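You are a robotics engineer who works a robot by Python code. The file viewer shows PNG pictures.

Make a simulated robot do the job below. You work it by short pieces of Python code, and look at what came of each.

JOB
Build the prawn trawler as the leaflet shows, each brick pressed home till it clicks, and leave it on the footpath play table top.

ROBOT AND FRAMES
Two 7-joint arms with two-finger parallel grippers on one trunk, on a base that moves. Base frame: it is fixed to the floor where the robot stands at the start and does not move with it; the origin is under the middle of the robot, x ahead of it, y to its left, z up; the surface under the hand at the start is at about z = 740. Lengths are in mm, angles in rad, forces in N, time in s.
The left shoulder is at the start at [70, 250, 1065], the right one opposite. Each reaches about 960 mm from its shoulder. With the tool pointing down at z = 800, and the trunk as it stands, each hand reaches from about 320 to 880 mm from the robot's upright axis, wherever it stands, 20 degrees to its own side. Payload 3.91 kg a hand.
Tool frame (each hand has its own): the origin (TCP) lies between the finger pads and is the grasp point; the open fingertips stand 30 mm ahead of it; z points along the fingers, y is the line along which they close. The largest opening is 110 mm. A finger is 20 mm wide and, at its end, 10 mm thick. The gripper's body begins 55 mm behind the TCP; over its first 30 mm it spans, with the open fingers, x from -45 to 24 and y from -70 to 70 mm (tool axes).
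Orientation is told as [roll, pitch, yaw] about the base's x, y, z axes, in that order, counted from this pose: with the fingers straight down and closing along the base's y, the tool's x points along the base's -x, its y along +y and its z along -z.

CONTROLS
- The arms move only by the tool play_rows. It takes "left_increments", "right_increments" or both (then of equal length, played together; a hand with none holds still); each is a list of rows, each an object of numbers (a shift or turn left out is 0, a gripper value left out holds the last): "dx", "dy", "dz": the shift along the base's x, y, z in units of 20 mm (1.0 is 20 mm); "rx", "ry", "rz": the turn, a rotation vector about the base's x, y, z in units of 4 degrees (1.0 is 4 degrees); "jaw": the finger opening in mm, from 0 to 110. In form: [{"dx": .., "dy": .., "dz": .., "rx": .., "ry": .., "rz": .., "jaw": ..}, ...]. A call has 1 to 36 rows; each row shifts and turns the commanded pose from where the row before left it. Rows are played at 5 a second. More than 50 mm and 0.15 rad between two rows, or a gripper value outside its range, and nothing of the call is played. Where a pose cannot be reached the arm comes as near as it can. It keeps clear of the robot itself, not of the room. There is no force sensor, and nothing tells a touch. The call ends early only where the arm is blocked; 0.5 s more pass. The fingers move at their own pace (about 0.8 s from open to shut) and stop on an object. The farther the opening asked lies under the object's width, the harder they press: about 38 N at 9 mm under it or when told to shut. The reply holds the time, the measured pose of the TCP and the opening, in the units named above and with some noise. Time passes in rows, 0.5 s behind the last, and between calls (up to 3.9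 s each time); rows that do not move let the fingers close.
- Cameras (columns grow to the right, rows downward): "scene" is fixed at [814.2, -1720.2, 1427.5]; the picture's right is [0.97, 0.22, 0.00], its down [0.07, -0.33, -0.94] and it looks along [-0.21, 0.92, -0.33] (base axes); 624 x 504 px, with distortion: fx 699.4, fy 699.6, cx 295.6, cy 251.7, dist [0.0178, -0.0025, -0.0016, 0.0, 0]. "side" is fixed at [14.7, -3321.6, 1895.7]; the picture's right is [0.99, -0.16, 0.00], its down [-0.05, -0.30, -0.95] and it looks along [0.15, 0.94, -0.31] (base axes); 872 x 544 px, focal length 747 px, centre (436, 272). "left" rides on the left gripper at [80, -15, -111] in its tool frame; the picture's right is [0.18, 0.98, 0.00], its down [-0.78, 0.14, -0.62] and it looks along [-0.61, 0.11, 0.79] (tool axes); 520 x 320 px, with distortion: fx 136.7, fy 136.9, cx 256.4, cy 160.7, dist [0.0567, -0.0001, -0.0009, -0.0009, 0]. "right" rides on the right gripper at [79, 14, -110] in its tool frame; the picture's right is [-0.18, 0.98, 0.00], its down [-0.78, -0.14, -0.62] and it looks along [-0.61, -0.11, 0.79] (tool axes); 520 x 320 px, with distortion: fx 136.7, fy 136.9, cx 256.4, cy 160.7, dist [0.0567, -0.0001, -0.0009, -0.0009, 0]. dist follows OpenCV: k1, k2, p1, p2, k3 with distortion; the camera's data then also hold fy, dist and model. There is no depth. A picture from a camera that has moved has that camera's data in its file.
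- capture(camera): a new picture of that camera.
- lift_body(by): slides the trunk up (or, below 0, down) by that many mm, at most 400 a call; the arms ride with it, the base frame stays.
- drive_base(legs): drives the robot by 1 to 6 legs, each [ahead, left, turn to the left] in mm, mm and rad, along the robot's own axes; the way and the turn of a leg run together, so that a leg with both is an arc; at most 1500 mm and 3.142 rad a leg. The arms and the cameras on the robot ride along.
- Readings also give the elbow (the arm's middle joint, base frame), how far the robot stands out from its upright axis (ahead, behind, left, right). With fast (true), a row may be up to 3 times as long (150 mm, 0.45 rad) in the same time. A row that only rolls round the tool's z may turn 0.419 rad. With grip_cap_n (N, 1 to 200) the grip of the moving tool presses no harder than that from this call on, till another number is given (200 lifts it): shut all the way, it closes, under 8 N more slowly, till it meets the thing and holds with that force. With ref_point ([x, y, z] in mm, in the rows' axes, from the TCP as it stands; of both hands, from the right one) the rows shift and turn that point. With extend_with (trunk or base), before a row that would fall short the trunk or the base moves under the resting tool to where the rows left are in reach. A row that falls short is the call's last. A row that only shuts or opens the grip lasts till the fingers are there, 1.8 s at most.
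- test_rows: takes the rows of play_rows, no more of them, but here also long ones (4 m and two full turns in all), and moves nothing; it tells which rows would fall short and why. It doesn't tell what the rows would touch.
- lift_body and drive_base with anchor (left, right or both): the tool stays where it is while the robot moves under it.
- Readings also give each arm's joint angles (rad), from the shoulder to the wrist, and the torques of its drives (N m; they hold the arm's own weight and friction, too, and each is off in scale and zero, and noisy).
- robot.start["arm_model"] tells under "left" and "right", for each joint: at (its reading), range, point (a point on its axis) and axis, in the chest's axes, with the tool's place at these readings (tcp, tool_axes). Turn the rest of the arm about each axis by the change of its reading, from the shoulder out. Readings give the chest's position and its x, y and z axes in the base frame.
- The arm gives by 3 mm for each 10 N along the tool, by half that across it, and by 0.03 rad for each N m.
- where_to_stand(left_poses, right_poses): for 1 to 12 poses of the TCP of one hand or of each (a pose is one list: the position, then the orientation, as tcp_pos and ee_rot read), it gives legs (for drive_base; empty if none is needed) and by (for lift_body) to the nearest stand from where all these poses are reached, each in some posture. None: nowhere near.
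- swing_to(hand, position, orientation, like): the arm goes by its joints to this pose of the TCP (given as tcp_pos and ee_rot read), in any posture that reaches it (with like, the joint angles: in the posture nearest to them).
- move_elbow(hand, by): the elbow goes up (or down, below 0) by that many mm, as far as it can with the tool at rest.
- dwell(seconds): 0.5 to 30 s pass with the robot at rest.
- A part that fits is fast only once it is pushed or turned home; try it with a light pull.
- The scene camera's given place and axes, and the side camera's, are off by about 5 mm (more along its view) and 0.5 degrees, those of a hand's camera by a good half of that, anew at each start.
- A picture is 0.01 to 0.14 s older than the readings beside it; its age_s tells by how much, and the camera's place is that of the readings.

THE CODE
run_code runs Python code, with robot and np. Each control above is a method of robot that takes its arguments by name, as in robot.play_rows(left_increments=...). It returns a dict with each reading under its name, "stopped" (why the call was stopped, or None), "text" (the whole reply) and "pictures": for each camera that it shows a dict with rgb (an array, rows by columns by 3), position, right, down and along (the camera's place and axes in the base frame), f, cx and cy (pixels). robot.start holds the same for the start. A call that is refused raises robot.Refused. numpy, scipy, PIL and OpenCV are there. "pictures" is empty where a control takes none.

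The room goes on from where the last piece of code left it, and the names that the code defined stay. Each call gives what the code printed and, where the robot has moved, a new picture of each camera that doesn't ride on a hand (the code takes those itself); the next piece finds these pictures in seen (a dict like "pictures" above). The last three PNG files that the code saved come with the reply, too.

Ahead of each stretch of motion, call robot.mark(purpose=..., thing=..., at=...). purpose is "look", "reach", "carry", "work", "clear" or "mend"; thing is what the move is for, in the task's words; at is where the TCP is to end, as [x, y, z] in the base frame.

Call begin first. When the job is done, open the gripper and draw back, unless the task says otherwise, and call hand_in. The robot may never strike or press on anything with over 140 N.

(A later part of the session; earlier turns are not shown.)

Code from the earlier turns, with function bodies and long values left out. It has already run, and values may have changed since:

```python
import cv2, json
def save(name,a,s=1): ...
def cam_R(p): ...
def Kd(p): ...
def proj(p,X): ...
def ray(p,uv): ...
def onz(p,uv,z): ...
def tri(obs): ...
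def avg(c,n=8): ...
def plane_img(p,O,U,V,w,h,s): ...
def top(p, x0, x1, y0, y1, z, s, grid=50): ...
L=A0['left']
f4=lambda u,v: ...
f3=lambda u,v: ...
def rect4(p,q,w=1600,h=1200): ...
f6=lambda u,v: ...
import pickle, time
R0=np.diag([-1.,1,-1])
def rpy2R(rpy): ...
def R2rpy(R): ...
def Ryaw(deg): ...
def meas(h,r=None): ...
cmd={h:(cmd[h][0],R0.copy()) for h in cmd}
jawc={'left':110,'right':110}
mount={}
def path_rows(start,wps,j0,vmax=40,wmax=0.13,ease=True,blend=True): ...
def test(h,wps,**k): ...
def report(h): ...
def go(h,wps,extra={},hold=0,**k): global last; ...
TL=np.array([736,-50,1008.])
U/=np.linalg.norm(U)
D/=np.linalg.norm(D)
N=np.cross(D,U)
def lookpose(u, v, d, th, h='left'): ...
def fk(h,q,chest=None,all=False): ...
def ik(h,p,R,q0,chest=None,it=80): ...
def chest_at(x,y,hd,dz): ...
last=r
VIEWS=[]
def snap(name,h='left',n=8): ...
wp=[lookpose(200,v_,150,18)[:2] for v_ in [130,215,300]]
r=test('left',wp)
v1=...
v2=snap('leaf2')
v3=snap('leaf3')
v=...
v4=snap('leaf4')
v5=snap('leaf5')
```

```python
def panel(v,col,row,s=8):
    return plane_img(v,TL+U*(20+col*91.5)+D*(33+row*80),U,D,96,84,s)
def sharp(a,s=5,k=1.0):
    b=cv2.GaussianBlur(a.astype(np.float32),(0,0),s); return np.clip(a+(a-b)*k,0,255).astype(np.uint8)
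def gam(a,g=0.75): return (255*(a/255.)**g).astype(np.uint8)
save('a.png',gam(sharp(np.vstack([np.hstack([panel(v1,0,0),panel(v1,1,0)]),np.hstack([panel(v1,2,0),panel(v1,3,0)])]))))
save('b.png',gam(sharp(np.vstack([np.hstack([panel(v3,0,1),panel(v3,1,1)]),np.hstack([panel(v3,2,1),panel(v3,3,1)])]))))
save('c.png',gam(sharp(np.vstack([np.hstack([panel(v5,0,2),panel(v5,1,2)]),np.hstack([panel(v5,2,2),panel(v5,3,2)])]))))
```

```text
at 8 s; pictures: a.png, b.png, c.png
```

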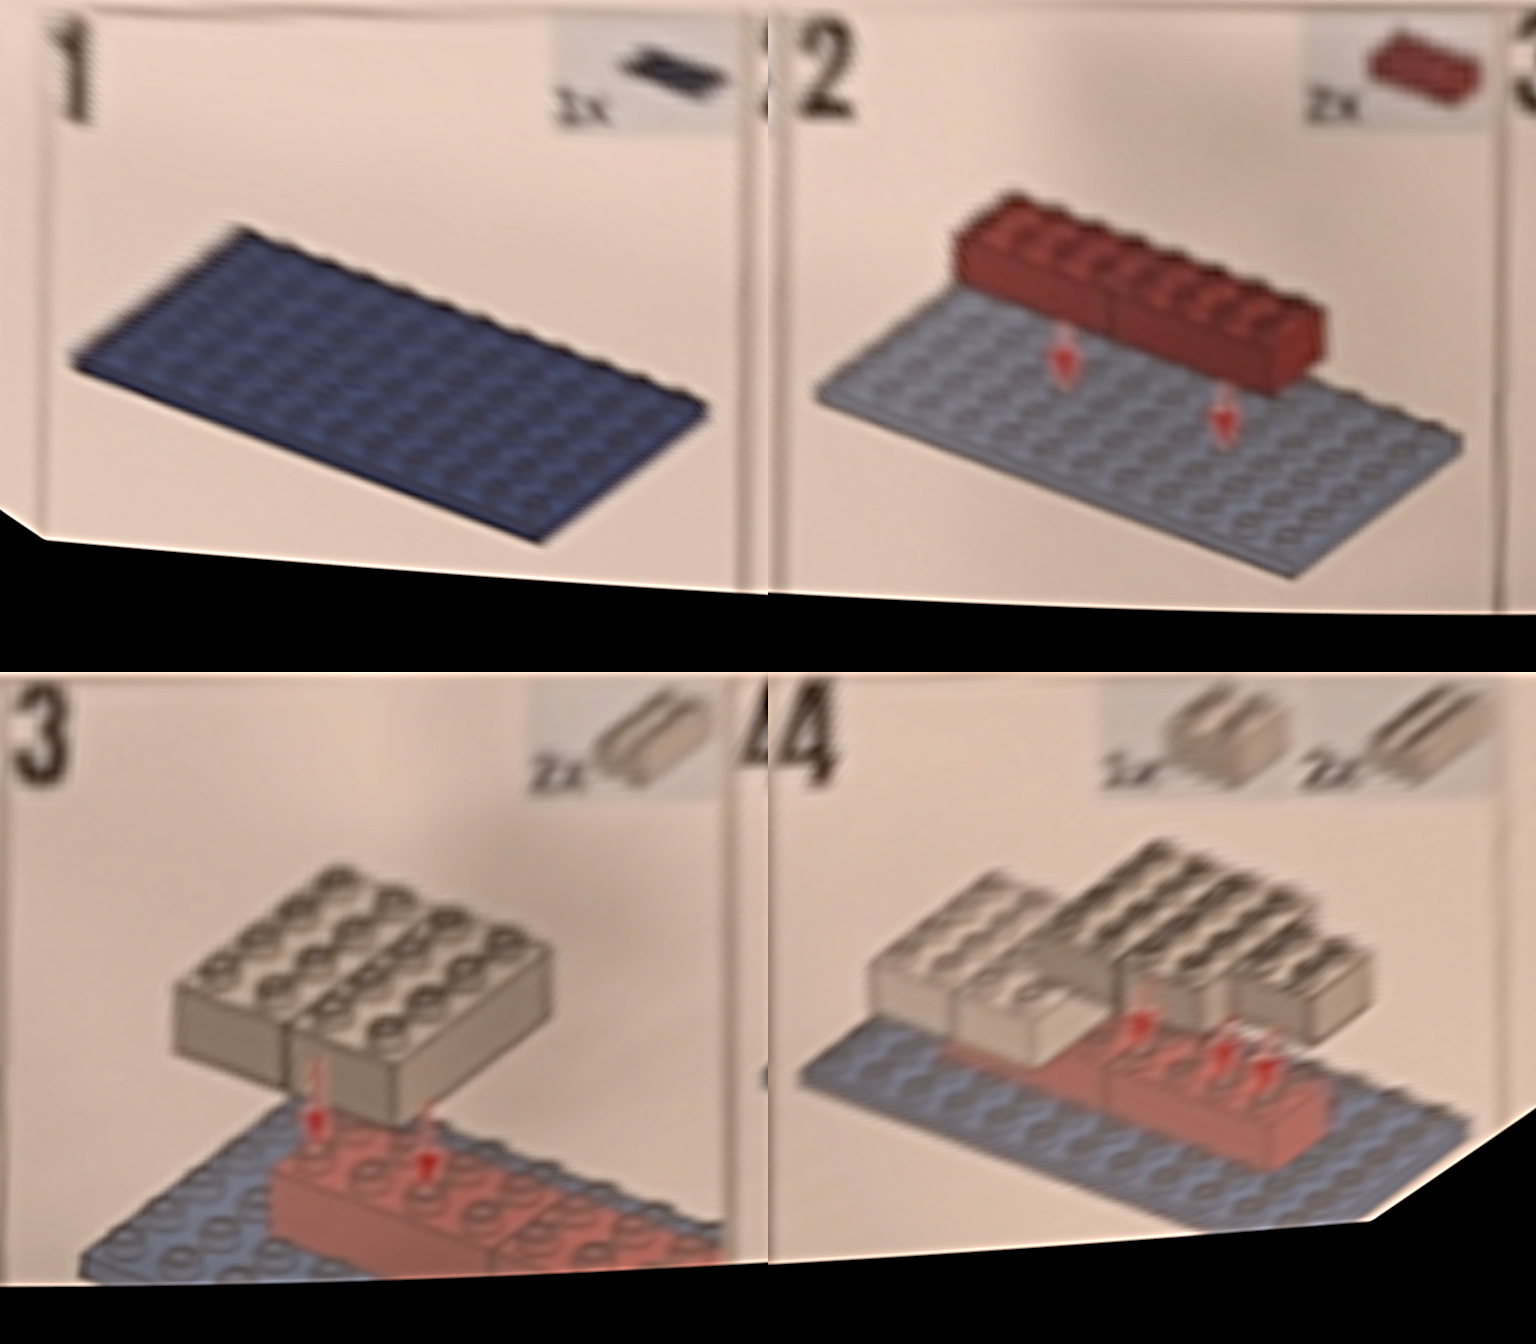

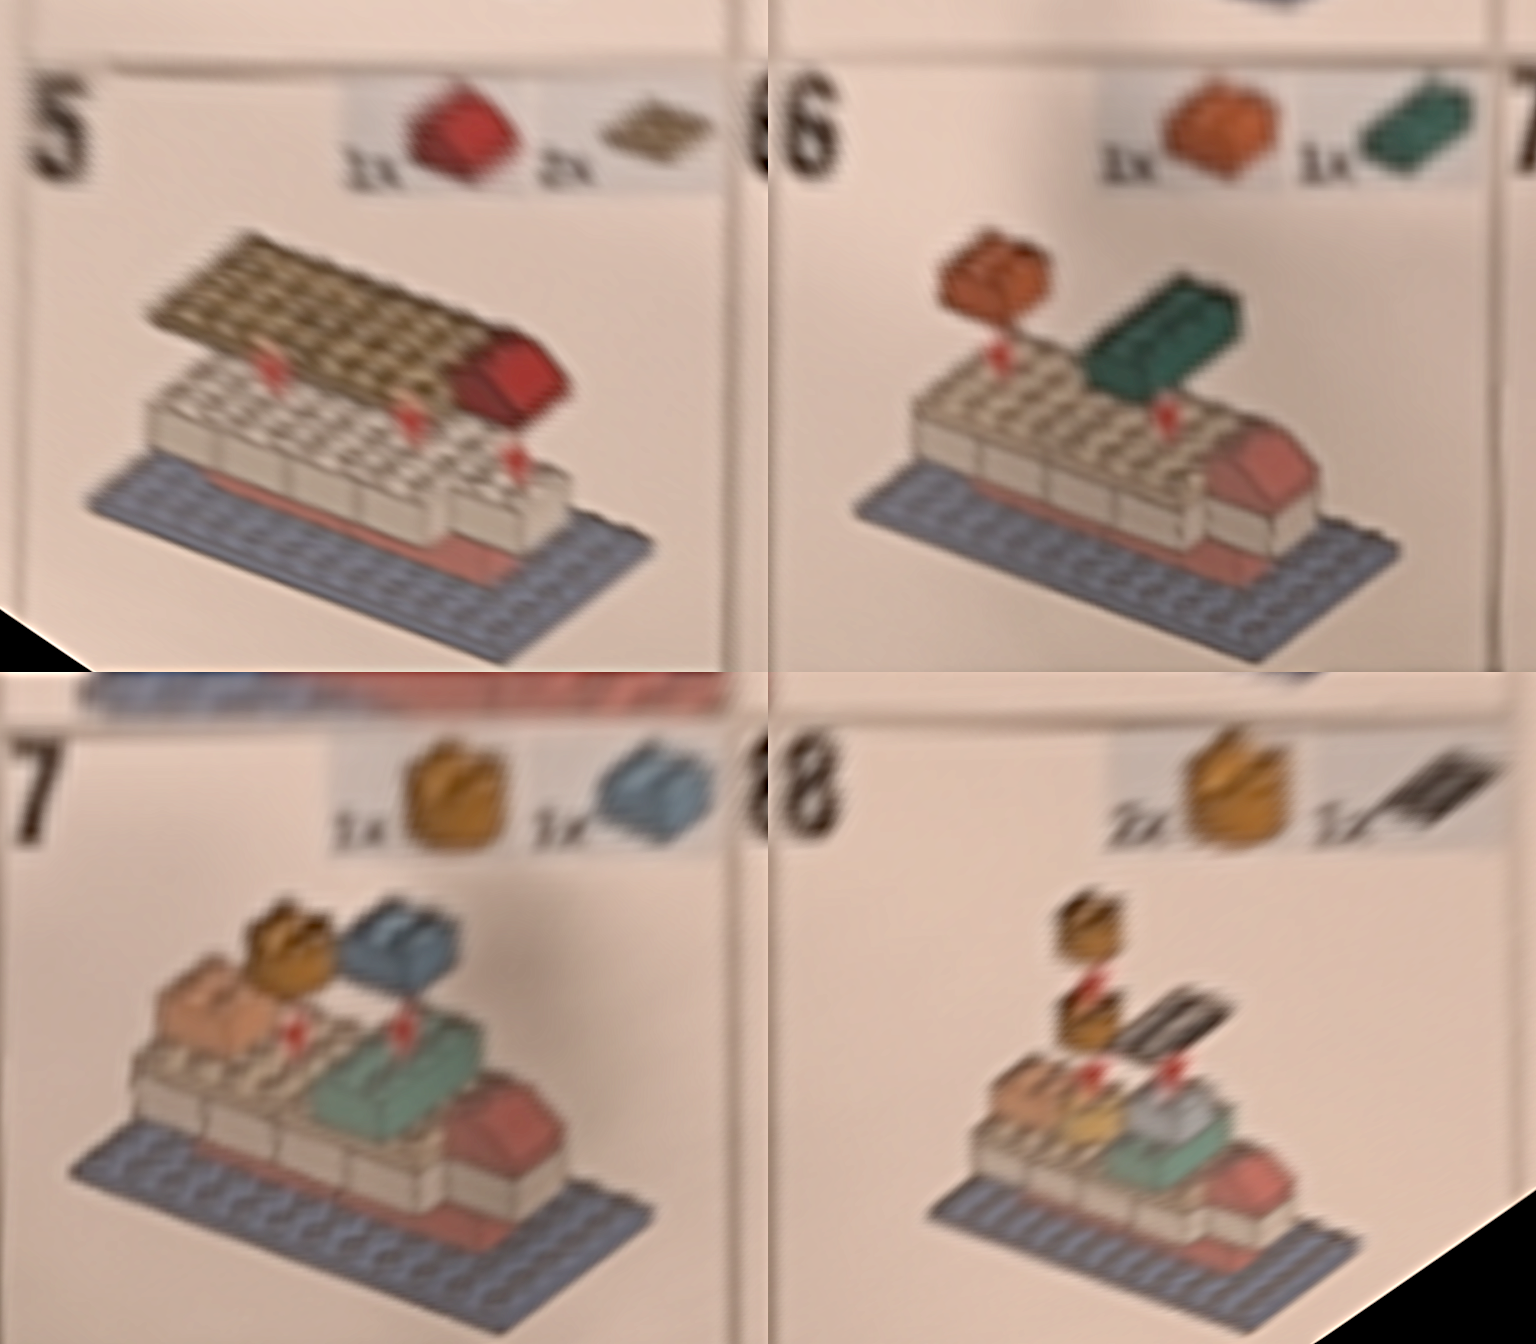

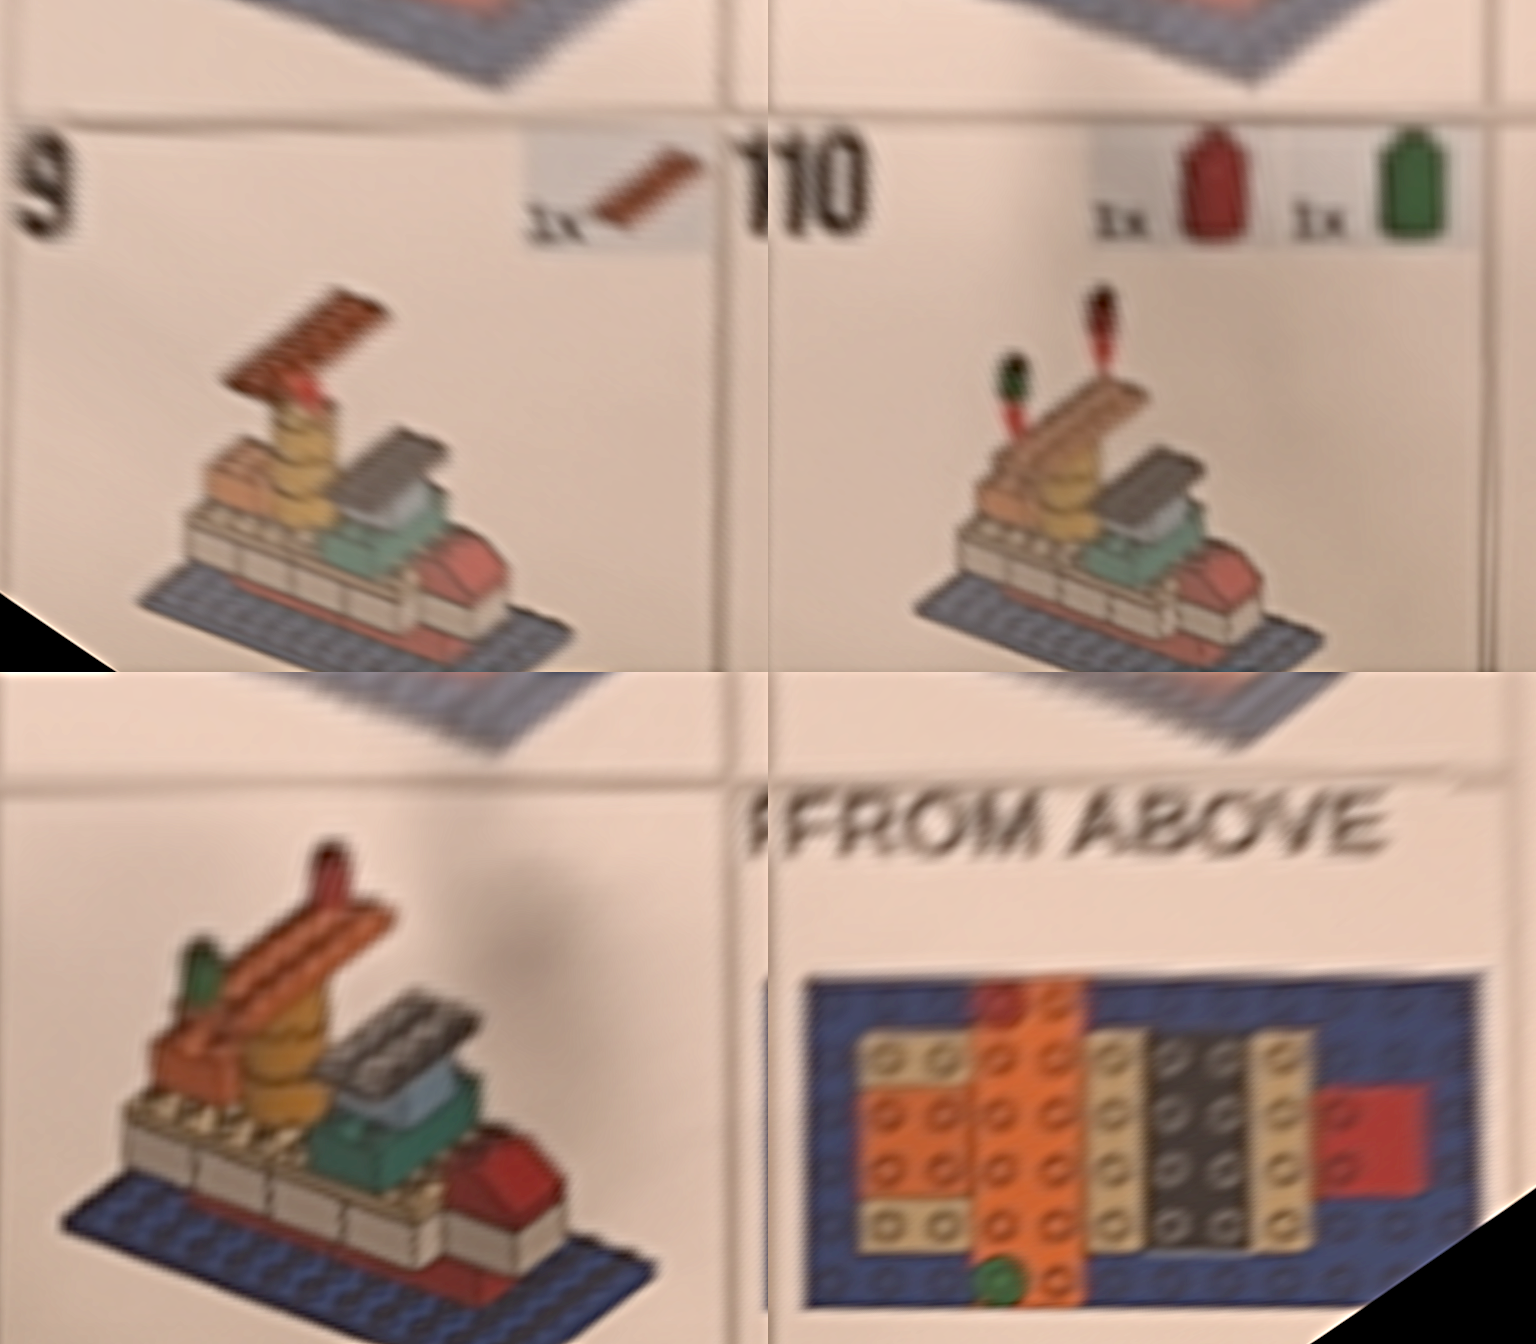

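```python
import os
print(os.cpu_count())
src=r'''
import numpy as np, cv2
from scipy.spatial.transform import Rotation as Rot
G=dict(P=16.0,gap=0.2,sr=4.8,sh=3.5,BH=19.2,PH=6.4,blur=0.95,lip=3.5)
def Rz(d): return Rot.from_euler('z',d,degrees=True).as_matrix()
def brick(name,nx,ny,h,t,R,kind='box',grp=0): return dict(name=name,nx=nx,ny=ny,h=h,t=np.array(t,float),R=np.array(R,float),kind=kind,grp=grp)
def hh(o): return G[o['h']] if isinstance(o['h'],str) else o['h']
_rc={}
def camrays(p,ss):
    key=(p['f'],p['cx'],p['rgb'].shape,ss)
    if key not in _rc:
        H,W=p['rgb'].shape[:2]
        u,v=np.meshgrid((np.arange(W*ss)+.5)/ss-.5,(np.arange(H*ss)+.5)/ss-.5)
        # sheared sample grid against aliasing on straight edges
        u=u+(((np.arange(H*ss)*2)%ss+.5)/ss-.5)[:,None]/ss; v=v+(((np.arange(W*ss)*2)%ss+.5)/ss-.5)[None,:]/ss
        K,d=Kd(p); xd=(u-K[0,2])/K[0,0]; yd=(v-K[1,2])/K[1,1]; x=xd.copy();y=yd.copy()
        for i in range(25):
            r2=x*x+y*y;k=1+d[0]*r2+d[1]*r2**2
            x=0.3*x+0.7*(xd-2*d[2]*x*y-d[3]*(r2+2*x*x))/k; y=0.3*y+0.7*(yd-d[2]*(r2+2*y*y)-2*d[3]*x*y)/k
        _rc[key]=np.stack([x,y,np.ones_like(x)],-1).astype(np.float32)
    return _rc[key]
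def projc(p,c):
    K,d=Kd(p); z=np.maximum(c[...,2],5); x=c[...,0]/z;y=c[...,1]/z; r2=np.minimum(x*x+y*y,30)
    k=1+d[0]*r2+d[1]*r2**2
    return np.stack([K[0,0]*(x*k+2*d[2]*x*y+d[3]*(r2+2*x*x))+K[0,2],K[1,1]*(y*k+d[2]*(r2+2*y*y)+2*d[3]*x*y)+K[1,2]],-1)
CUBE=np.array([[x,y,z] for x in(-1,0,1) for y in(-1,0,1) for z in(0,1)],float)
def studs(o):
    if o['kind']=='plain': return np.zeros((0,2))
    s=np.array([[(i-(o['nx']-1)/2)*G['P'],(j-(o['ny']-1)/2)*G['P']] for i in range(o['nx']) for j in range(o['ny'])])
    if o['kind']=='slope': s=s[s[:,0]<0]
    return s
def half(o):
    if o['kind']=='plain': return o['nx']/2,o['ny']/2
    return o['nx']*G['P']/2-G['gap']/2,o['ny']*G['P']/2-G['gap']/2
NL=32
def cast(p,cam,objs,roi,ss=3):
    """label = index*NL + face; face 0 top,1..4 sides,5 slope,6 stud top,8..15 stud side,16..27 round side"""
    C,Rc=cam; u0,v0,u1,v1=roi
    rays=camrays(p,ss)[v0*ss:v1*ss,u0*ss:u1*ss]; H,W=rays.shape[:2]
    Z=np.full((H,W),1e9,np.float32); Lb=np.full((H,W),-1,np.int16)
    def bb(uv):
        lo=np.floor((uv.min(-2)-[u0,v0]-.3)*ss).astype(int); hi=np.ceil((uv.max(-2)-[u0,v0]+1.3)*ss).astype(int)
        return np.clip(lo,0,[W,H]),np.clip(hi,0,[W,H])
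    def cyl(d,o,r,z0,z1):
        a=d[...,0]**2+d[...,1]**2+1e-12; b=d[...,0]*o[0]+d[...,1]*o[1]; disc=b*b-a*(o[0]**2+o[1]**2-r*r)
        sq=np.sqrt(np.maximum(disc,0)); ta=(-b-sq)/a; tb=(-b+sq)/a
        t0=(z0-o[2])/d[...,2]; t1=(z1-o[2])/d[...,2]; tn=np.minimum(t0,t1); tf=np.maximum(t0,t1)
        t=np.maximum(ta,tn); hit=(disc>0)&(t<np.minimum(tb,tf))&(t>0)
        return hit,t,ta>tn,np.arctan2(o[1]+t*d[...,1],o[0]+t*d[...,0])
    for k,ob in enumerate(objs):
        hx,hy=half(ob); h=hh(ob); M=Rc@ob['R']; tc=Rc@(ob['t']-C); o=(ob['R'].T@(C-ob['t'])).astype(np.float32)
        lo,hi=bb(projc(p,(CUBE*[hx+.5,hy+.5,h+G['sh']])@M.T+tc))
        if (hi<=lo).any(): continue
        sl=np.s_[lo[1]:hi[1],lo[0]:hi[0]]; d=rays[sl]@M.astype(np.float32); d[np.abs(d)<1e-7]=1e-7
        z=Z[sl]; lb=Lb[sl]
        if ob['kind']=='round':
            hit,t,side,ang=cyl(d,o,hx,0,h); f=np.where(side,16+((ang+np.pi)/(2*np.pi)*12).astype(int)%12,0)
        else:
            inv=1/d; a=(np.float32([-hx,-hy,0])-o)*inv; b=(np.float32([hx,hy,h])-o)*inv
            tn=np.minimum(a,b); tf=np.maximum(a,b)
            t=np.maximum(np.maximum(tn[...,0],tn[...,1]),tn[...,2]); te=np.minimum(np.minimum(tf[...,0],tf[...,1]),tf[...,2])
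            f=np.where(t==tn[...,2],0,np.where(t==tn[...,0],1+(d[...,0]>0),3+(d[...,1]>0)))
            if ob['kind']=='slope':
                n=np.float32([h-G['lip'],0,hx]); dn=d@n; ts=(n[2]*h-o@n)/dn
                ent=(dn<0)&(ts>t); f=np.where(ent,5,f); t=np.where(ent,ts,t); te=np.where(dn>0,np.minimum(te,ts),te)
            hit=(t<te)&(t>0)
        m=hit&(t<z); z[m]=t[m]; lb[m]=k*NL+f[m]
        st=studs(ob)
        if len(st):
            pts=(CUBE*[G['sr'],G['sr'],G['sh']])[None]+np.c_[st,np.full(len(st),h)][:,None]
            los,his=bb(projc(p,pts@M.T+tc)); los=np.maximum(los-lo,0); his=np.minimum(his,hi)-lo
            for s,l,u in zip(st,los,his):
                if (u<=l).any(): continue
                s2=np.s_[l[1]:u[1],l[0]:u[0]]
                hit,t,side,ang=cyl(d[s2],o-np.float32([s[0],s[1],0]),G['sr'],h,h+G['sh'])
                f=np.where(side,8+((ang+np.pi)/(2*np.pi)*8).astype(int)%8,6)
                zz=z[s2]; m=hit&(t<zz); zz[m]=t[m]; lb[s2][m]=k*NL+f[m]
    return Lb,Z
def down(a,ss):
    a=cv2.resize(a,(a.shape[1]//ss,a.shape[0]//ss),interpolation=cv2.INTER_AREA)
    return cv2.GaussianBlur(a,(0,0),G['blur'],borderType=cv2.BORDER_REPLICATE)
def roi_of(p,cam,objs,m=8):
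    C,Rc=cam; uv=np.concatenate([projc(p,((CUBE*[*half(o),hh(o)+G['sh']])@o['R'].T+o['t']-C)@Rc.T) for o in objs])
    H,W=p['rgb'].shape[:2]; lo=np.clip(np.floor(uv.min(0)-m),0,[W,H]).astype(int); hi=np.clip(np.ceil(uv.max(0)+m),0,[W,H]).astype(int)
    return (lo[0],lo[1],hi[0],hi[1])
def camof(p): return (np.array(p['position'],float),cam_R(p))
def overlay(p,cam,objs,roi=None,s=6,both=True):
    roi=roi or roi_of(p,cam,objs,14); u0,v0,u1,v1=roi
    Lb,Z=cast(p,cam,objs,roi,s); f=Lb%NL; L2=np.where(Lb<0,-1,Lb-f+np.where(f>=16,16,np.where(f>=8,8,f)))
    im=cv2.resize(p['rgb'][v0:v1,u0:u1],None,fx=s,fy=s,interpolation=cv2.INTER_CUBIC); o=im.copy()
    e=np.zeros(L2.shape,bool); e[:-1]|=L2[:-1]!=L2[1:]; e[:,:-1]|=L2[:,:-1]!=L2[:,1:]
    o[e]=(0.35*o[e]+0.65*np.array([0,255,0])).astype(np.uint8)
    if not both: return o[::-1,::-1]
    return np.hstack([im[::-1,::-1],o[::-1,::-1]]) if im.shape[1]<800 else np.vstack([im[::-1,::-1],o[::-1,::-1]])
'''
open('rend.py','w').write(src); exec(src)
v0=VIEWS[0]
t=time.time()
objs=[brick('plate',12,6,'PH',[372,-291,740],Rz(-77)),brick('rB',4,2,'BH',[500,-340,740],Rz(-87))]
im=overlay(v0,camof(v0),objs); print(time.time()-t,im.shape)
save('a.png',im)
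save('b.png',top(v0,280,600,-550,-150,746,3.5))
```

```text
2
7.74878454208374 (1296, 834, 3)
at 8 s; pictures: a.png, b.png
```

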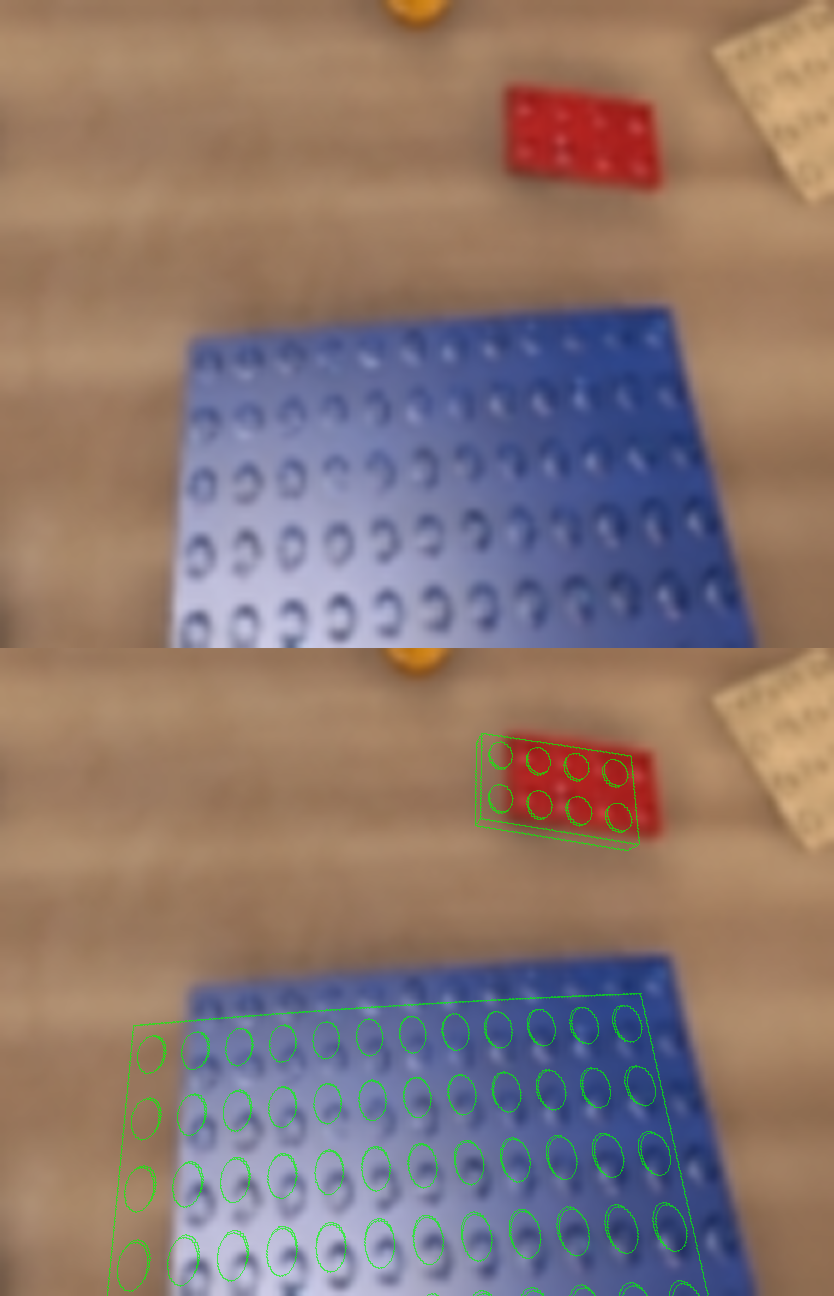

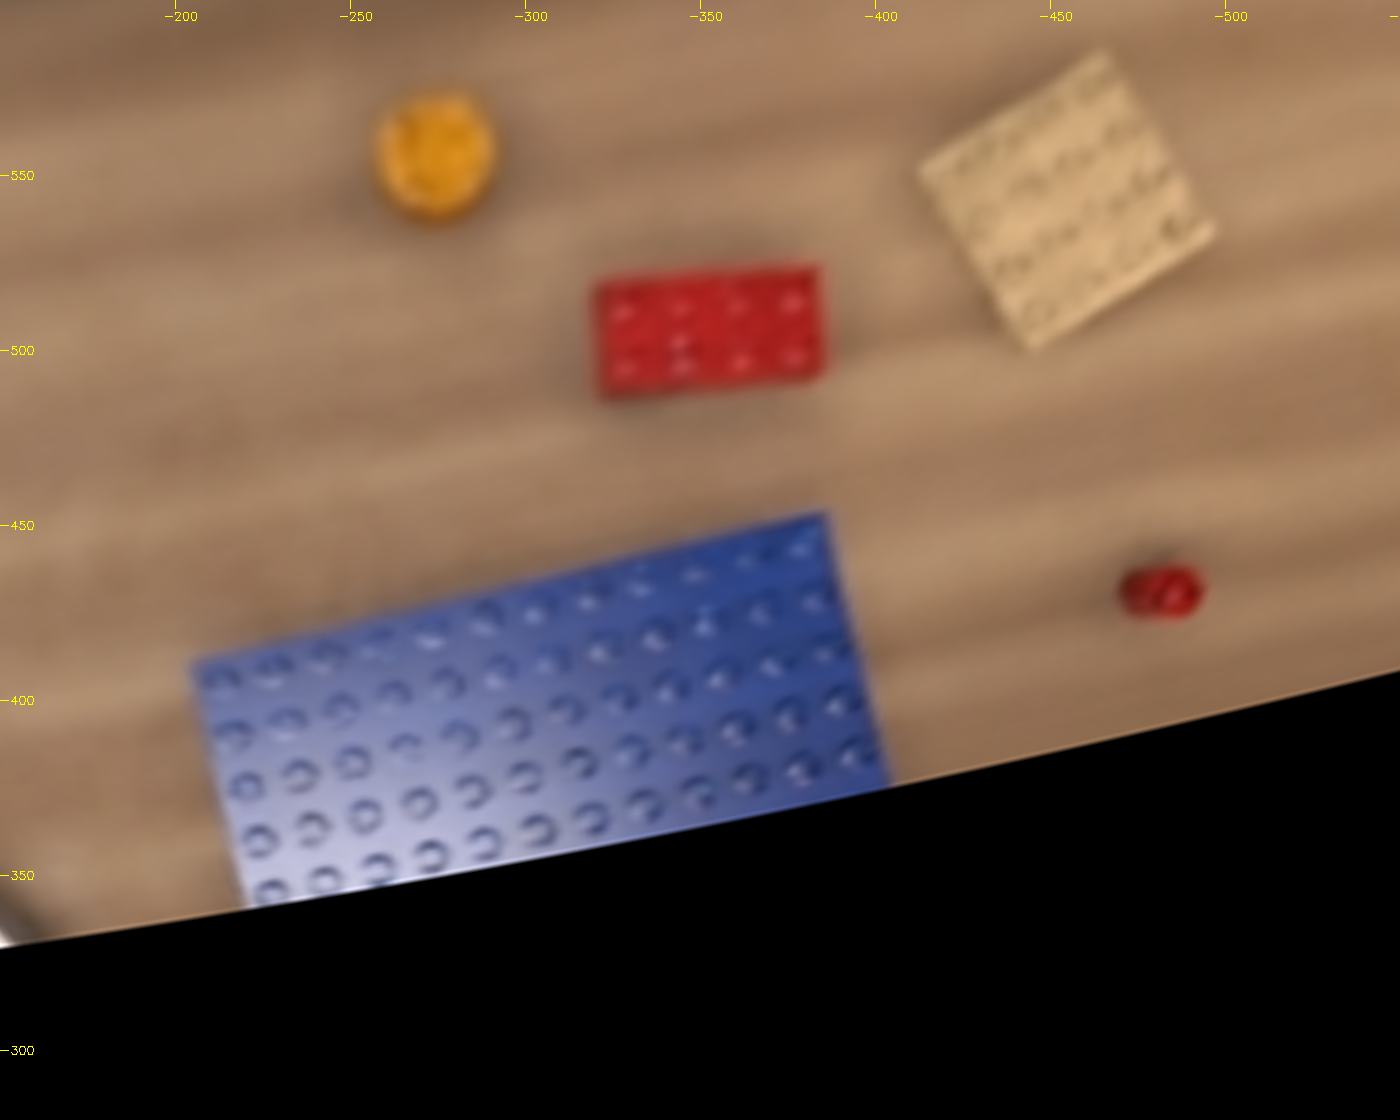

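```python
src2=r'''
import scipy.sparse as sp, scipy.sparse.linalg as spl
G['gamma']=1.0
def hats(H,W,s):
    v,u=np.mgrid[:H,:W]; fu=u.ravel()/s; fv=v.ravel()/s; iu=fu.astype(int); iv=fv.astype(int); fu-=iu; fv-=iv; nw=int(W/s)+2
    idx=np.stack([iv*nw+iu,iv*nw+iu+1,(iv+1)*nw+iu,(iv+1)*nw+iu+1],1); w=np.stack([(1-fu)*(1-fv),fu*(1-fv),(1-fu)*fv,fu*fv],1)
    return sp.csr_matrix((w.ravel(),idx.ravel(),np.arange(H*W+1)*4),shape=(H*W,(int(H/s)+2)*nw))
def cover(Lb,lut,n,ss):
    H,W=Lb.shape[0]//ss,Lb.shape[1]//ss
    pix=(np.arange(H*ss)//ss)[:,None]*W+(np.arange(W*ss)//ss)[None,:]
    c=np.bincount((lut[Lb+1].astype(np.int64)*(H*W)+pix).ravel(),minlength=n*H*W).astype(np.float32).reshape(n,H,W)/ss**2
    for i in range(n): c[i]=cv2.GaussianBlur(c[i],(0,0),G['blur'],borderType=cv2.BORDER_REPLICATE)
    return c.reshape(n,-1)
def tool_of(cam,h='left'):
    C,Rc=cam; R=Rc.T@MT[h][1].T; return C-R@MT[h][0],R
def cam_of_tool(p,R,h='left'): return p+R@MT[h][0],(R@MT[h][1]).T
def finger_objs(cam,w,h='left',m=0):
    p,R=tool_of(cam,h); out=[]
    for s in(-1,1):
        out.append(brick('f',20+2*m,10+2*m,90+m,p+R@[0,s*(w/2+5),30+m],R@np.diag([1,-1,-1.]),'plain'))
        out.append(brick('f',22+2*m,19+2*m,70,p+R@[0,s*(w/2+9.5),8+m],R@np.diag([1,-1,-1.]),'plain'))
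    return out
BODY={'left':np.array([[138,182],[160,159],[200,163],[340,180],[356,208],[392,268],[380,320],[150,320],[98,252]])}
def grip_mask(p,cam,m=2.0):
    h=p.get('hand','left'); H,W=p['rgb'].shape[:2]; mk=np.zeros((H,W),np.uint8)
    if p['f']>200: return mk>0
    if h in BODY: cv2.fillPoly(mk,[BODY[h]],1)
    w=p['state'][h+'_width'] if 'state' in p else 110
    Lb,_=cast(p,cam,finger_objs(cam,w,h,m),(0,0,W,H),1); mk[Lb>=0]=1
    return cv2.dilate(mk,np.ones((3,3),np.uint8))>0
class Term:
    def __init__(s,p,cam,objs,focus=None,band=5,ss=3,maxr=None,extra=None,hs=22):
        s.p=p;s.ss=ss;s.band=band;s.hs=hs
        s.focus=list(range(len(objs))) if focus is None else focus
        s.roi=roi_of(p,cam,[objs[i] for i in s.focus],band+6); u0,v0,u1,v1=s.roi
        s.ok=(u1-u0>8 and v1-v0>8)
        if not s.ok: return
        gm=grip_mask(p,cam); gm[:2]=1;gm[-2:]=1;gm[:,:2]=1;gm[:,-2:]=1
        if extra is not None: gm|=extra
        s.valid=~gm[v0:v1,u0:u1]
        a=p.get('f32',p['rgb']).astype(np.float32)[v0:v1,u0:u1]; s.I=(160*(a/160)**G['gamma']).reshape(-1,3)
        s.H,s.W=v1-v0,u1-u0; s.h1=hats(s.H,s.W,hs); s.h0=hats(s.H,s.W,9); s.w=None
    def lin(s,cam,objs):
        Lb,_=cast(s.p,cam,objs,s.roi,s.ss); labs=np.unique(Lb); s.labs=labs
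        lut=np.zeros(len(objs)*NL+1,int)
        for k in range(len(objs)):
            mine=np.nonzero(labs//NL==k)[0]
            if len(mine): lut[k*NL+1:(k+1)*NL+1]=mine[0]
        lut[labs+1]=np.arange(len(labs)); s.lut=lut
        c=cover(Lb,lut,len(labs),s.ss); s.c=c
        fm=c[np.isin(labs//NL,s.focus)].sum(0).reshape(s.H,s.W)
        k=cv2.getStructuringElement(cv2.MORPH_ELLIPSE,(2*s.band+1,)*2)
        sel=((cv2.dilate((fm>.5).astype(np.uint8),k)>0)&s.valid).ravel(); s.sel=np.nonzero(sel)[0]
        if len(s.sel)<30: return False
        allm=c[labs>=0].sum(0).reshape(s.H,s.W); ao=cv2.GaussianBlur(allm,(0,0),3.5).ravel()[s.sel]
        h1=s.h1[s.sel];h0=s.h0[s.sel]; n=len(s.sel); one=sp.csr_matrix(np.ones((n,1)))
        blocks=[]  # (label indices, spatial matrix, ridge)
        for k in np.unique(labs//NL):
            ii=np.nonzero(labs//NL==k)[0]; blocks.append((ii,one,1e-5))
            if k>=0: blocks.append((ii,h1,0.02))
        for i,l in enumerate(labs):
            if l<0: blocks+=[([i],h0,0.05),([i],h1,0.01),([i],h1.multiply(ao[:,None]).tocsr(),0.03)]
            else: blocks+=[([i],one,0.02),([i],h1,0.08)]
        cs=c[:,s.sel]; cols=[];rid=[];keep=[]
        for ii,M,lam in blocks:
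            cc=cs[ii].sum(0); nz=np.nonzero(cc>2e-3)[0]
            B=sp.csr_matrix((cc[nz],(nz,nz)),shape=(n,n))@M
            kk=np.unique(B.indices); cols.append(B[:,kk]); rid+= [lam]*len(kk); keep.append(kk)
        B=sp.hstack(cols).tocsr(); I=s.I[s.sel]; rid=sp.diags(rid)
        w=np.ones(n) if s.w is None else s.w[s.sel]
        for it in range(2):
            Bw=B.multiply(w[:,None]).tocsr(); lu=spl.splu((Bw.T@B+rid).tocsc(),permc_spec='MMD_AT_PLUS_A',diag_pivot_thresh=0,options=dict(SymmetricMode=True)); co=lu.solve(Bw.T@I); res=I-B@co
            if it==0:
                e=np.sqrt((res**2).mean(1)); sc=max(3.0,2.5*np.percentile(e,75)); w=1/(1+(e/sc)**2)
        s.w=np.ones(s.H*s.W); s.w[s.sel]=w; s.ws=w; s.res=res; s.B=B;s.Bw=Bw;s.lu=lu
        F=np.zeros((len(labs),n,3),np.float32); o=0
        for (ii,M,lam),kk in zip(blocks,keep):
            if len(kk): F[ii]+=(M[:,kk]@co[o:o+len(kk)])[None]
            o+=len(kk)
        s.F=F; s.rms=np.sqrt((res**2).mean()); s.sig2=(w[:,None]*res**2).sum()/(3*w.sum()); return True
    def img(s,cam,objs):
        Lb,_=cast(s.p,cam,objs,s.roi,s.ss)
        return np.einsum('ln,lnc->nc',cover(Lb,s.lut,len(s.labs),s.ss)[:,s.sel],s.F)
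    def normal(s,Js):
        J=np.stack(Js,-1); n,_,k=J.shape; Jf=J.reshape(n,-1)
        Jp=(Jf-s.B@s.lu.solve(s.Bw.T@Jf)).reshape(n*3,k); w=np.repeat(s.ws,3)[:,None]; J=J.reshape(n*3,k)
        v=s.sig2*25
        Hh=(J*w).T@Jp/v
        return (Hh+Hh.T)/2,(J*w).T@s.res.ravel()/v
    def show(s,z=4):
        a=np.zeros((s.H*s.W,3));b=a.copy()+128; a[s.sel]=s.I[s.sel]-s.res; b[s.sel]=128+3*s.res
        ims=[np.clip(x,0,255).astype(np.uint8).reshape(s.H,s.W,3)[::-1,::-1] for x in (s.I,a,b)]
        im=np.hstack(ims) if s.W<1.2*s.H else np.vstack(ims)
        return cv2.resize(im,None,fx=z,fy=z,interpolation=cv2.INTER_CUBIC)
def fit(views,scene,x0,step,prior=None,iters=8,focus=None,verbose=False,**kw):
    """scene(x,k)->(cam,objs) for view k; prior: sd of each parameter about x0"""
    x=np.array(x0,float); x0=x.copy(); step=np.array(step,float); pr=np.array(prior if prior is not None else step*200,float)
    foc=lambda k: focus[k] if isinstance(focus,dict) else focus
    for it in range(iters):
        if it%3==0: T=[Term(p,*scene(x,k),focus=foc(k),**kw) for k,p in enumerate(views)]
        Hh=np.diag(1/pr**2); g=-(x-x0)/pr**2
        for k,t in enumerate(T):
            if not t.ok: continue
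            if not t.lin(*scene(x,k)): t.ok=False; continue
            Js=[];act=[]
            for i in range(len(x)):
                d=np.zeros(len(x)); d[i]=step[i]
                J=(t.img(*scene(x+d,k))-t.img(*scene(x-d,k)))/(2*step[i]); Js.append(J)
            a,b=t.normal(Js); Hh+=a; g+=b
        dx=np.linalg.solve(Hh,g); m=np.abs(dx/step).max(); dx*=min(1.25,6/max(m,1e-9)); x+=dx
        if verbose: print(it,x.round(2),[round(t.rms,2) for t in T if t.ok])
        if m<0.1: break
    return x,np.sqrt(np.diag(np.linalg.inv(Hh))),T
'''
open('fit.py','w').write(src2); exec(src2)
MT={'left':(np.array([80.2,-14.2,-111.6]),mount['left'][1].copy()),'right':mount['right']}
np.set_printoptions(suppress=True,linewidth=160)
vs=[L,v0]
def sc(x,k):
    return camof(vs[k]),[brick('plate',12,6,'PH',[x[0],x[1],x[2]],Rz(x[3]))]
t=time.time()
x,sd,T=fit(vs,sc,[384,-307,731,-77],[.7,.7,.7,.4],verbose=True); print(sd,time.time()-t)
save('a.png',T[1].show()); save('b.png',T[0].show())
m=v0['rgb'].copy(); m[grip_mask(v0,camof(v0))]//=2; save('c.png',m,3)
```

```text
0 [ 384.83 -307.12  730.88  -77.14] [np.float64(6.45), np.float64(8.26)]
1 [ 385.28 -307.19  730.66  -76.99] [np.float64(6.41), np.float64(7.29)]
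2 [ 385.54 -307.22  730.64  -76.82] [np.float64(6.4), np.float64(7.1)]
3 [ 385.72 -307.22  730.71  -76.73] [np.float64(6.35), np.float64(6.92)]
4 [ 385.72 -307.29  730.66  -76.63] [np.float64(6.37), np.float64(6.94)]
5 [ 385.84 -307.26  730.59  -76.57] [np.float64(6.36), np.float64(6.94)]
6 [ 385.82 -307.25  730.47  -76.57] [np.float64(6.4), np.float64(6.84)]
7 [ 385.83 -307.27  730.38  -76.54] [np.float64(6.39), np.float64(6.89)]
[0.08597778 0.08488696 0.16731323 0.06157042] 3.854034662246704
at 8 s; pictures: a.png, b.png, c.png
```

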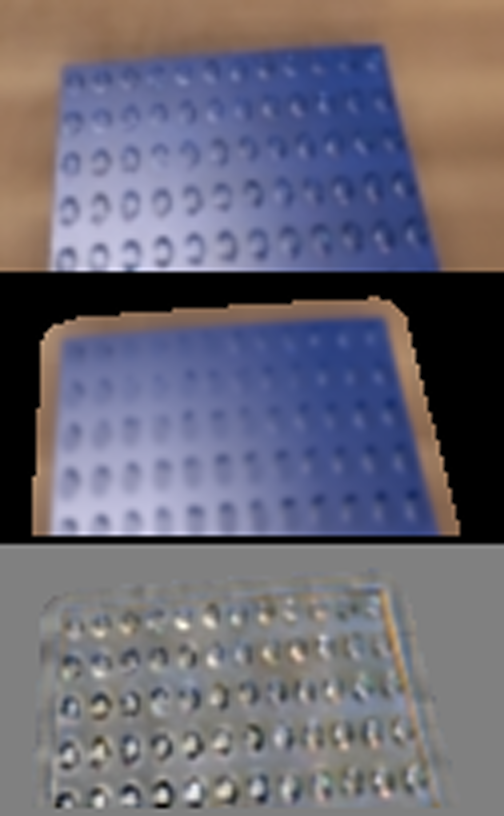

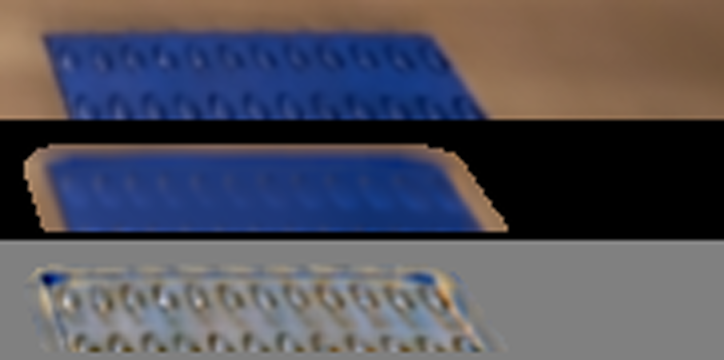

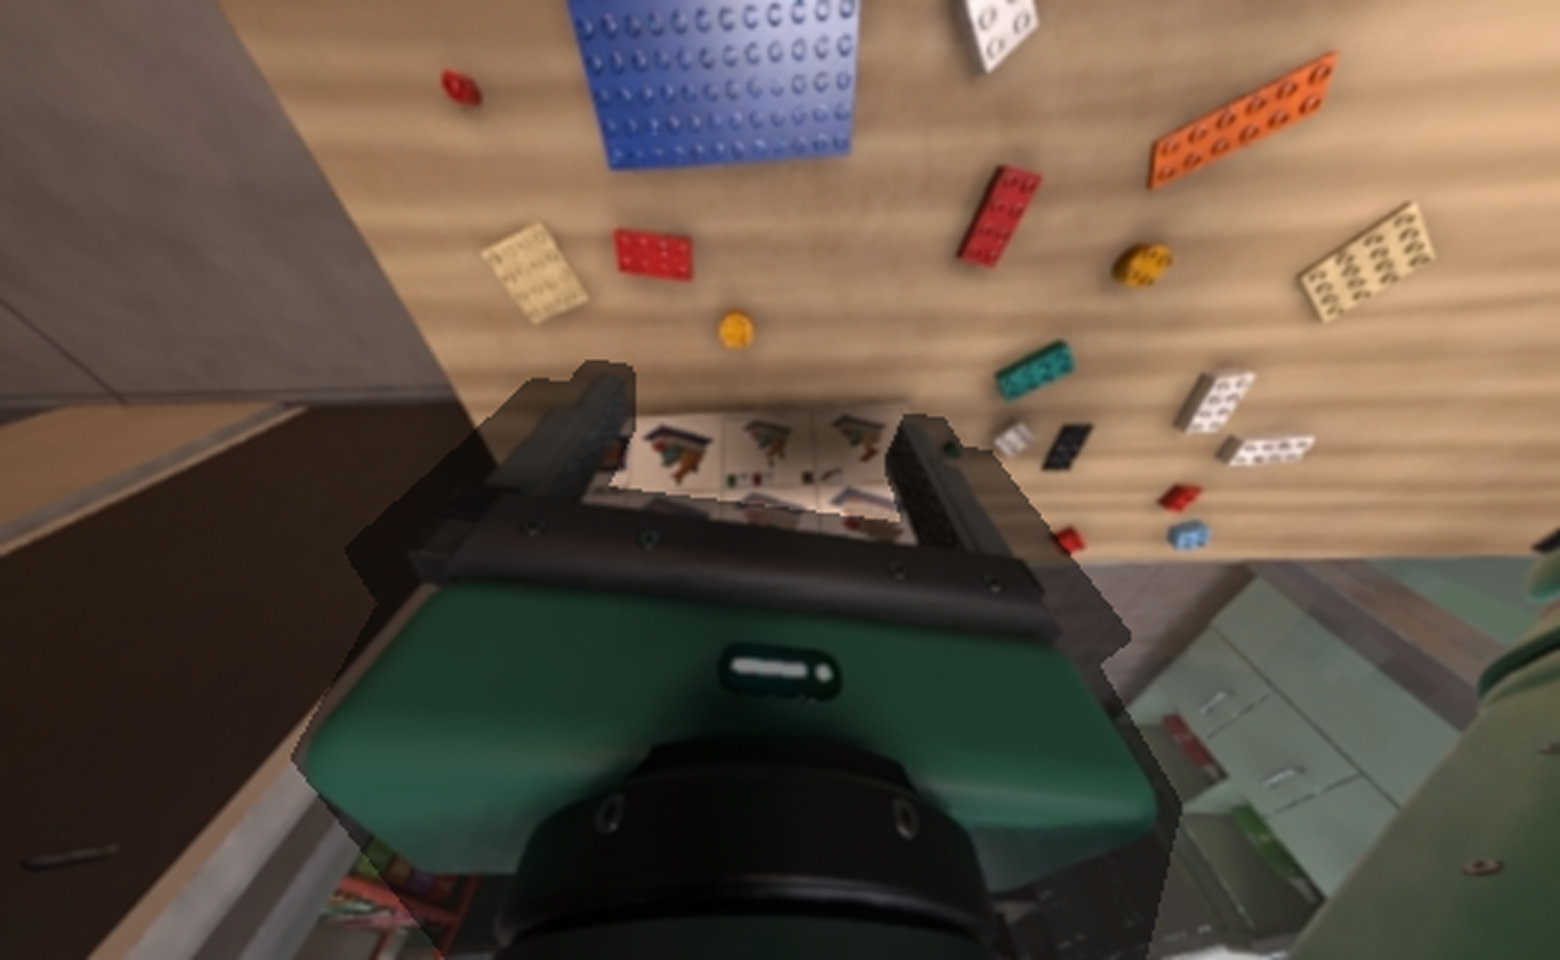

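```python
KEY=np.array([[x,y,30] for x in(-10,10) for y in(-65,65)]+[[x,y,z] for x in(-45,24) for y in(-70,70) for z in(-55,-110)]+[[x,y,z] for x in (60,105) for y in(-40,10) for z in(-90,-135)]+[[x,y,-190] for x in(-55,55) for y in(-55,55)],float)
def clear(h,wps,**k):
    rows,poses,j=path_rows(cmd[h],wps,jawc[h],**k); dl=1e9;zl=1e9
    for p,R in poses:
        X=KEY@R.T+p; u=(X-TL)@U; v=(X-TL)@D; n=(X-TL)@N
        d=np.sqrt(np.maximum(0,np.maximum(-u,u-405))**2+np.maximum(0,np.maximum(-v,v-300))**2+n**2)
        dl=min(dl,d.min()); zl=min(zl,X[:,2].min())
    print('leaflet clearance %.0f lowest z %.0f rows %d'%(dl,zl,len(rows)))
wp=[(np.array([508,-350,885.]),Ryaw(-87),60)]
clear('left',wp); r=test('left',wp)
if 'would fall short' not in r['text']:
    robot.mark(purpose='reach',thing='red 2x4 brick',at=[508,-350,770])
    go('left',wp); v=snap('above rB')
    save('a.png',v['rgb'][::-1,::-1],3)
```

```text
leaflet clearance 28 lowest z 780 rows 17
17 rows: every row is in reach
left t 12.3 pos [ 506.5 -347.5  884.1] err [-1.5  2.5 -0.9] rot err deg [ 0.1   0.35 -0.2 ] w 59.6 stopped None
view 6 above rB mount [  80.6  -17.1 -111.4]
at 12 s; pictures: scene, side, a.png
```

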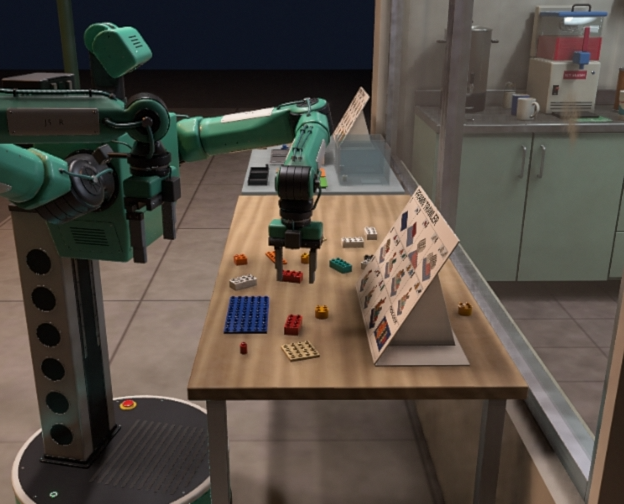

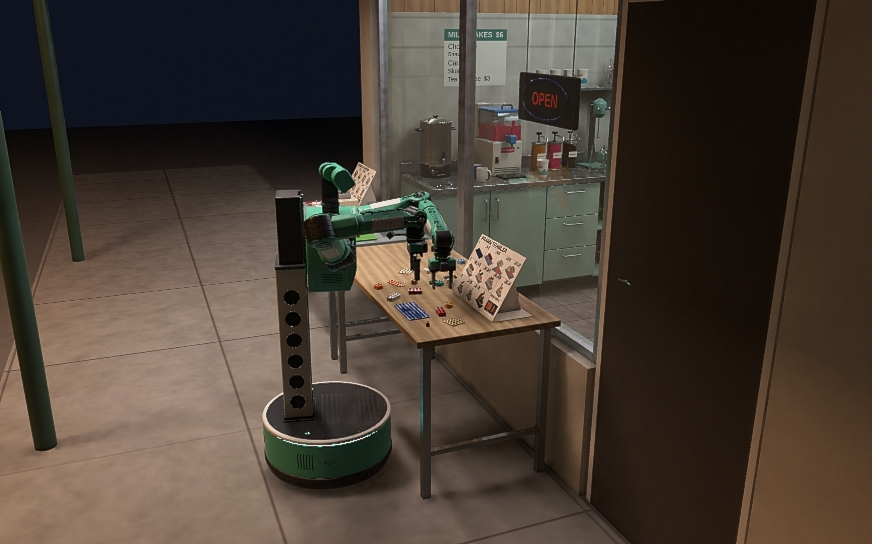

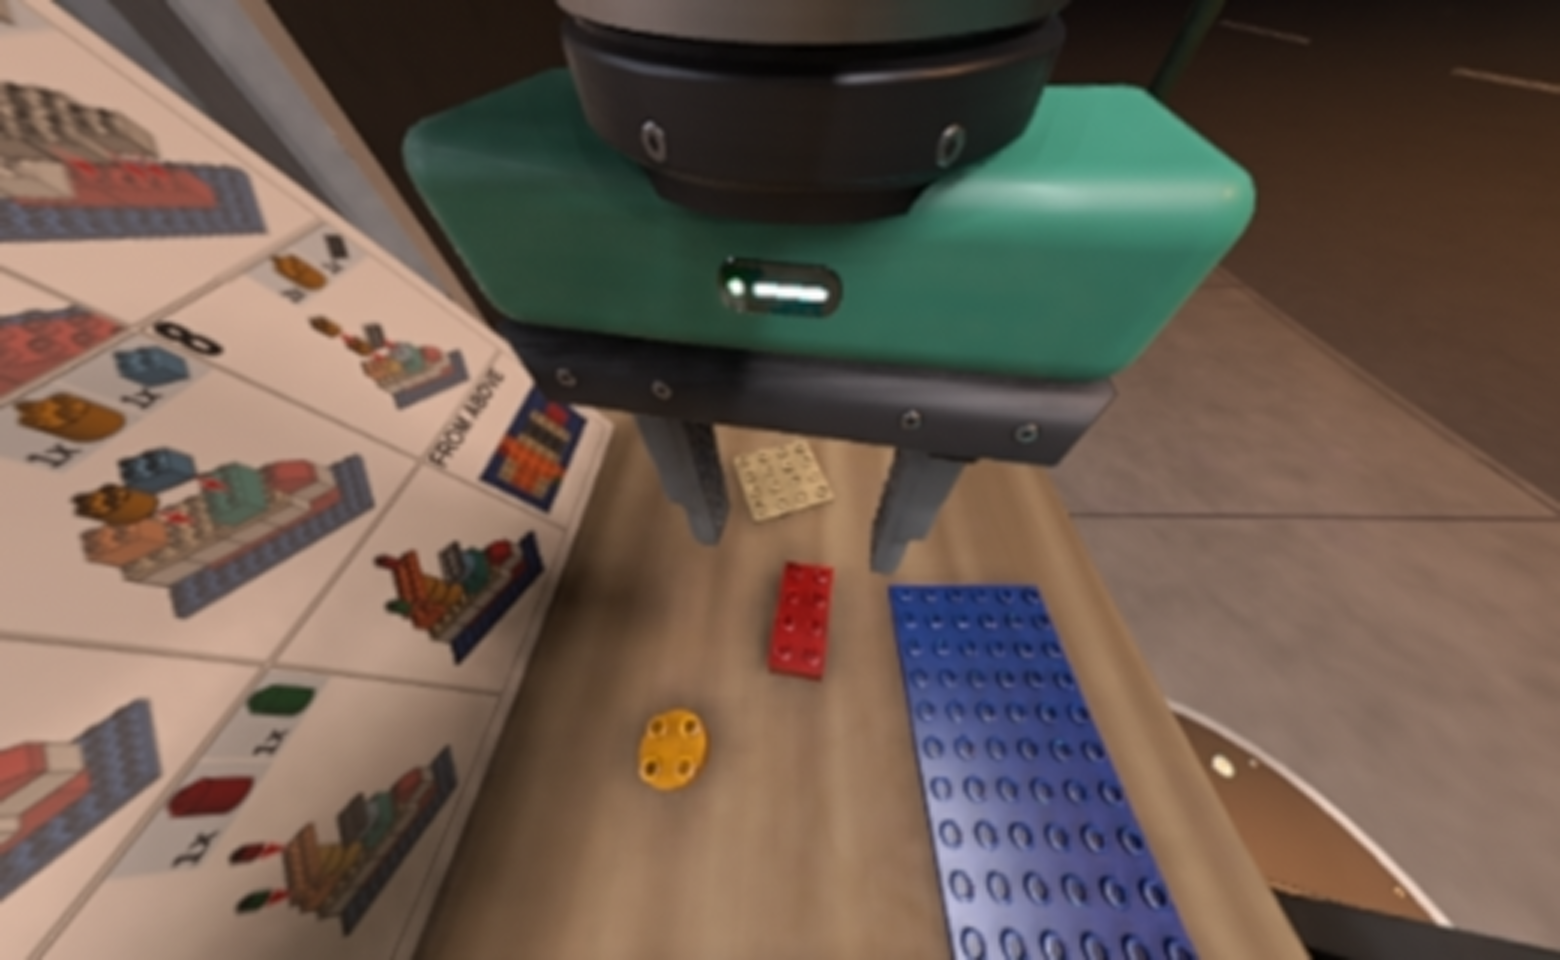

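```python
v6=VIEWS[6]
def sc(x,k):
    return camof(v6),[brick('plate',12,6,'PH',[x[0],x[1],x[2]],Rot.from_euler('xy',x[4:6],degrees=True).as_matrix()@Rz(x[3]))]
print(onz(v6,np.array([[519-889/3,319-587/3],[519-1041/3,319-585/3]])+.5,738))
x,sd,T=fit([v6],sc,[384,-305,732,-77,0,0],[.7,.7,.7,.4,.4,.4],verbose=True,iters=12); print(sd)
save('a.png',T[0].show(3)); save('b.png',overlay(v6,*sc(x,0)))
save('c.png',v6['rgb'][45:180,200:320][::-1,::-1],9)
```

```text
[[ 446.70005308 -388.63244237  738.        ]
 [ 352.18093061 -413.5319047   738.        ]]
0 [ 383.84 -305.04  732.18  -77.17   -0.05   -0.22] [np.float64(15.16)]
1 [ 383.49 -305.09  732.31  -77.48   -0.03   -0.66] [np.float64(15.21)]
2 [ 382.73 -305.11  732.19  -77.98    0.09   -0.86] [np.float64(15.19)]
3 [ 381.74 -305.11  732.27  -78.35   -0.13   -1.  ] [np.float64(14.92)]
4 [ 380.85 -305.16  731.57  -78.47   -0.28   -1.92] [np.float64(14.65)]
5 [ 380.31 -305.46  731.45  -78.5    -0.64   -2.84] [np.float64(14.46)]
6 [ 379.53 -305.81  730.84  -78.64   -0.06   -3.89] [np.float64(14.15)]
7 [ 378.75 -306.67  730.25  -78.6     0.6    -4.81] [np.float64(13.61)]
8 [ 378.3  -307.73  729.8   -78.36    1.59   -4.96] [np.float64(12.18)]
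9 [ 378.39 -308.64  730.15  -77.87    1.96   -4.5 ] [np.float64(10.39)]
10 [ 378.78 -309.06  731.13  -77.25    1.77   -3.43] [np.float64(9.54)]
11 [ 378.9  -309.29  731.67  -76.88    1.51   -2.46] [np.float64(9.11)]
[0.12353404 0.0708406  0.23188747 0.08282492 0.16408154 0.16611779]
at 12 s; pictures: a.png, b.png, c.png
```

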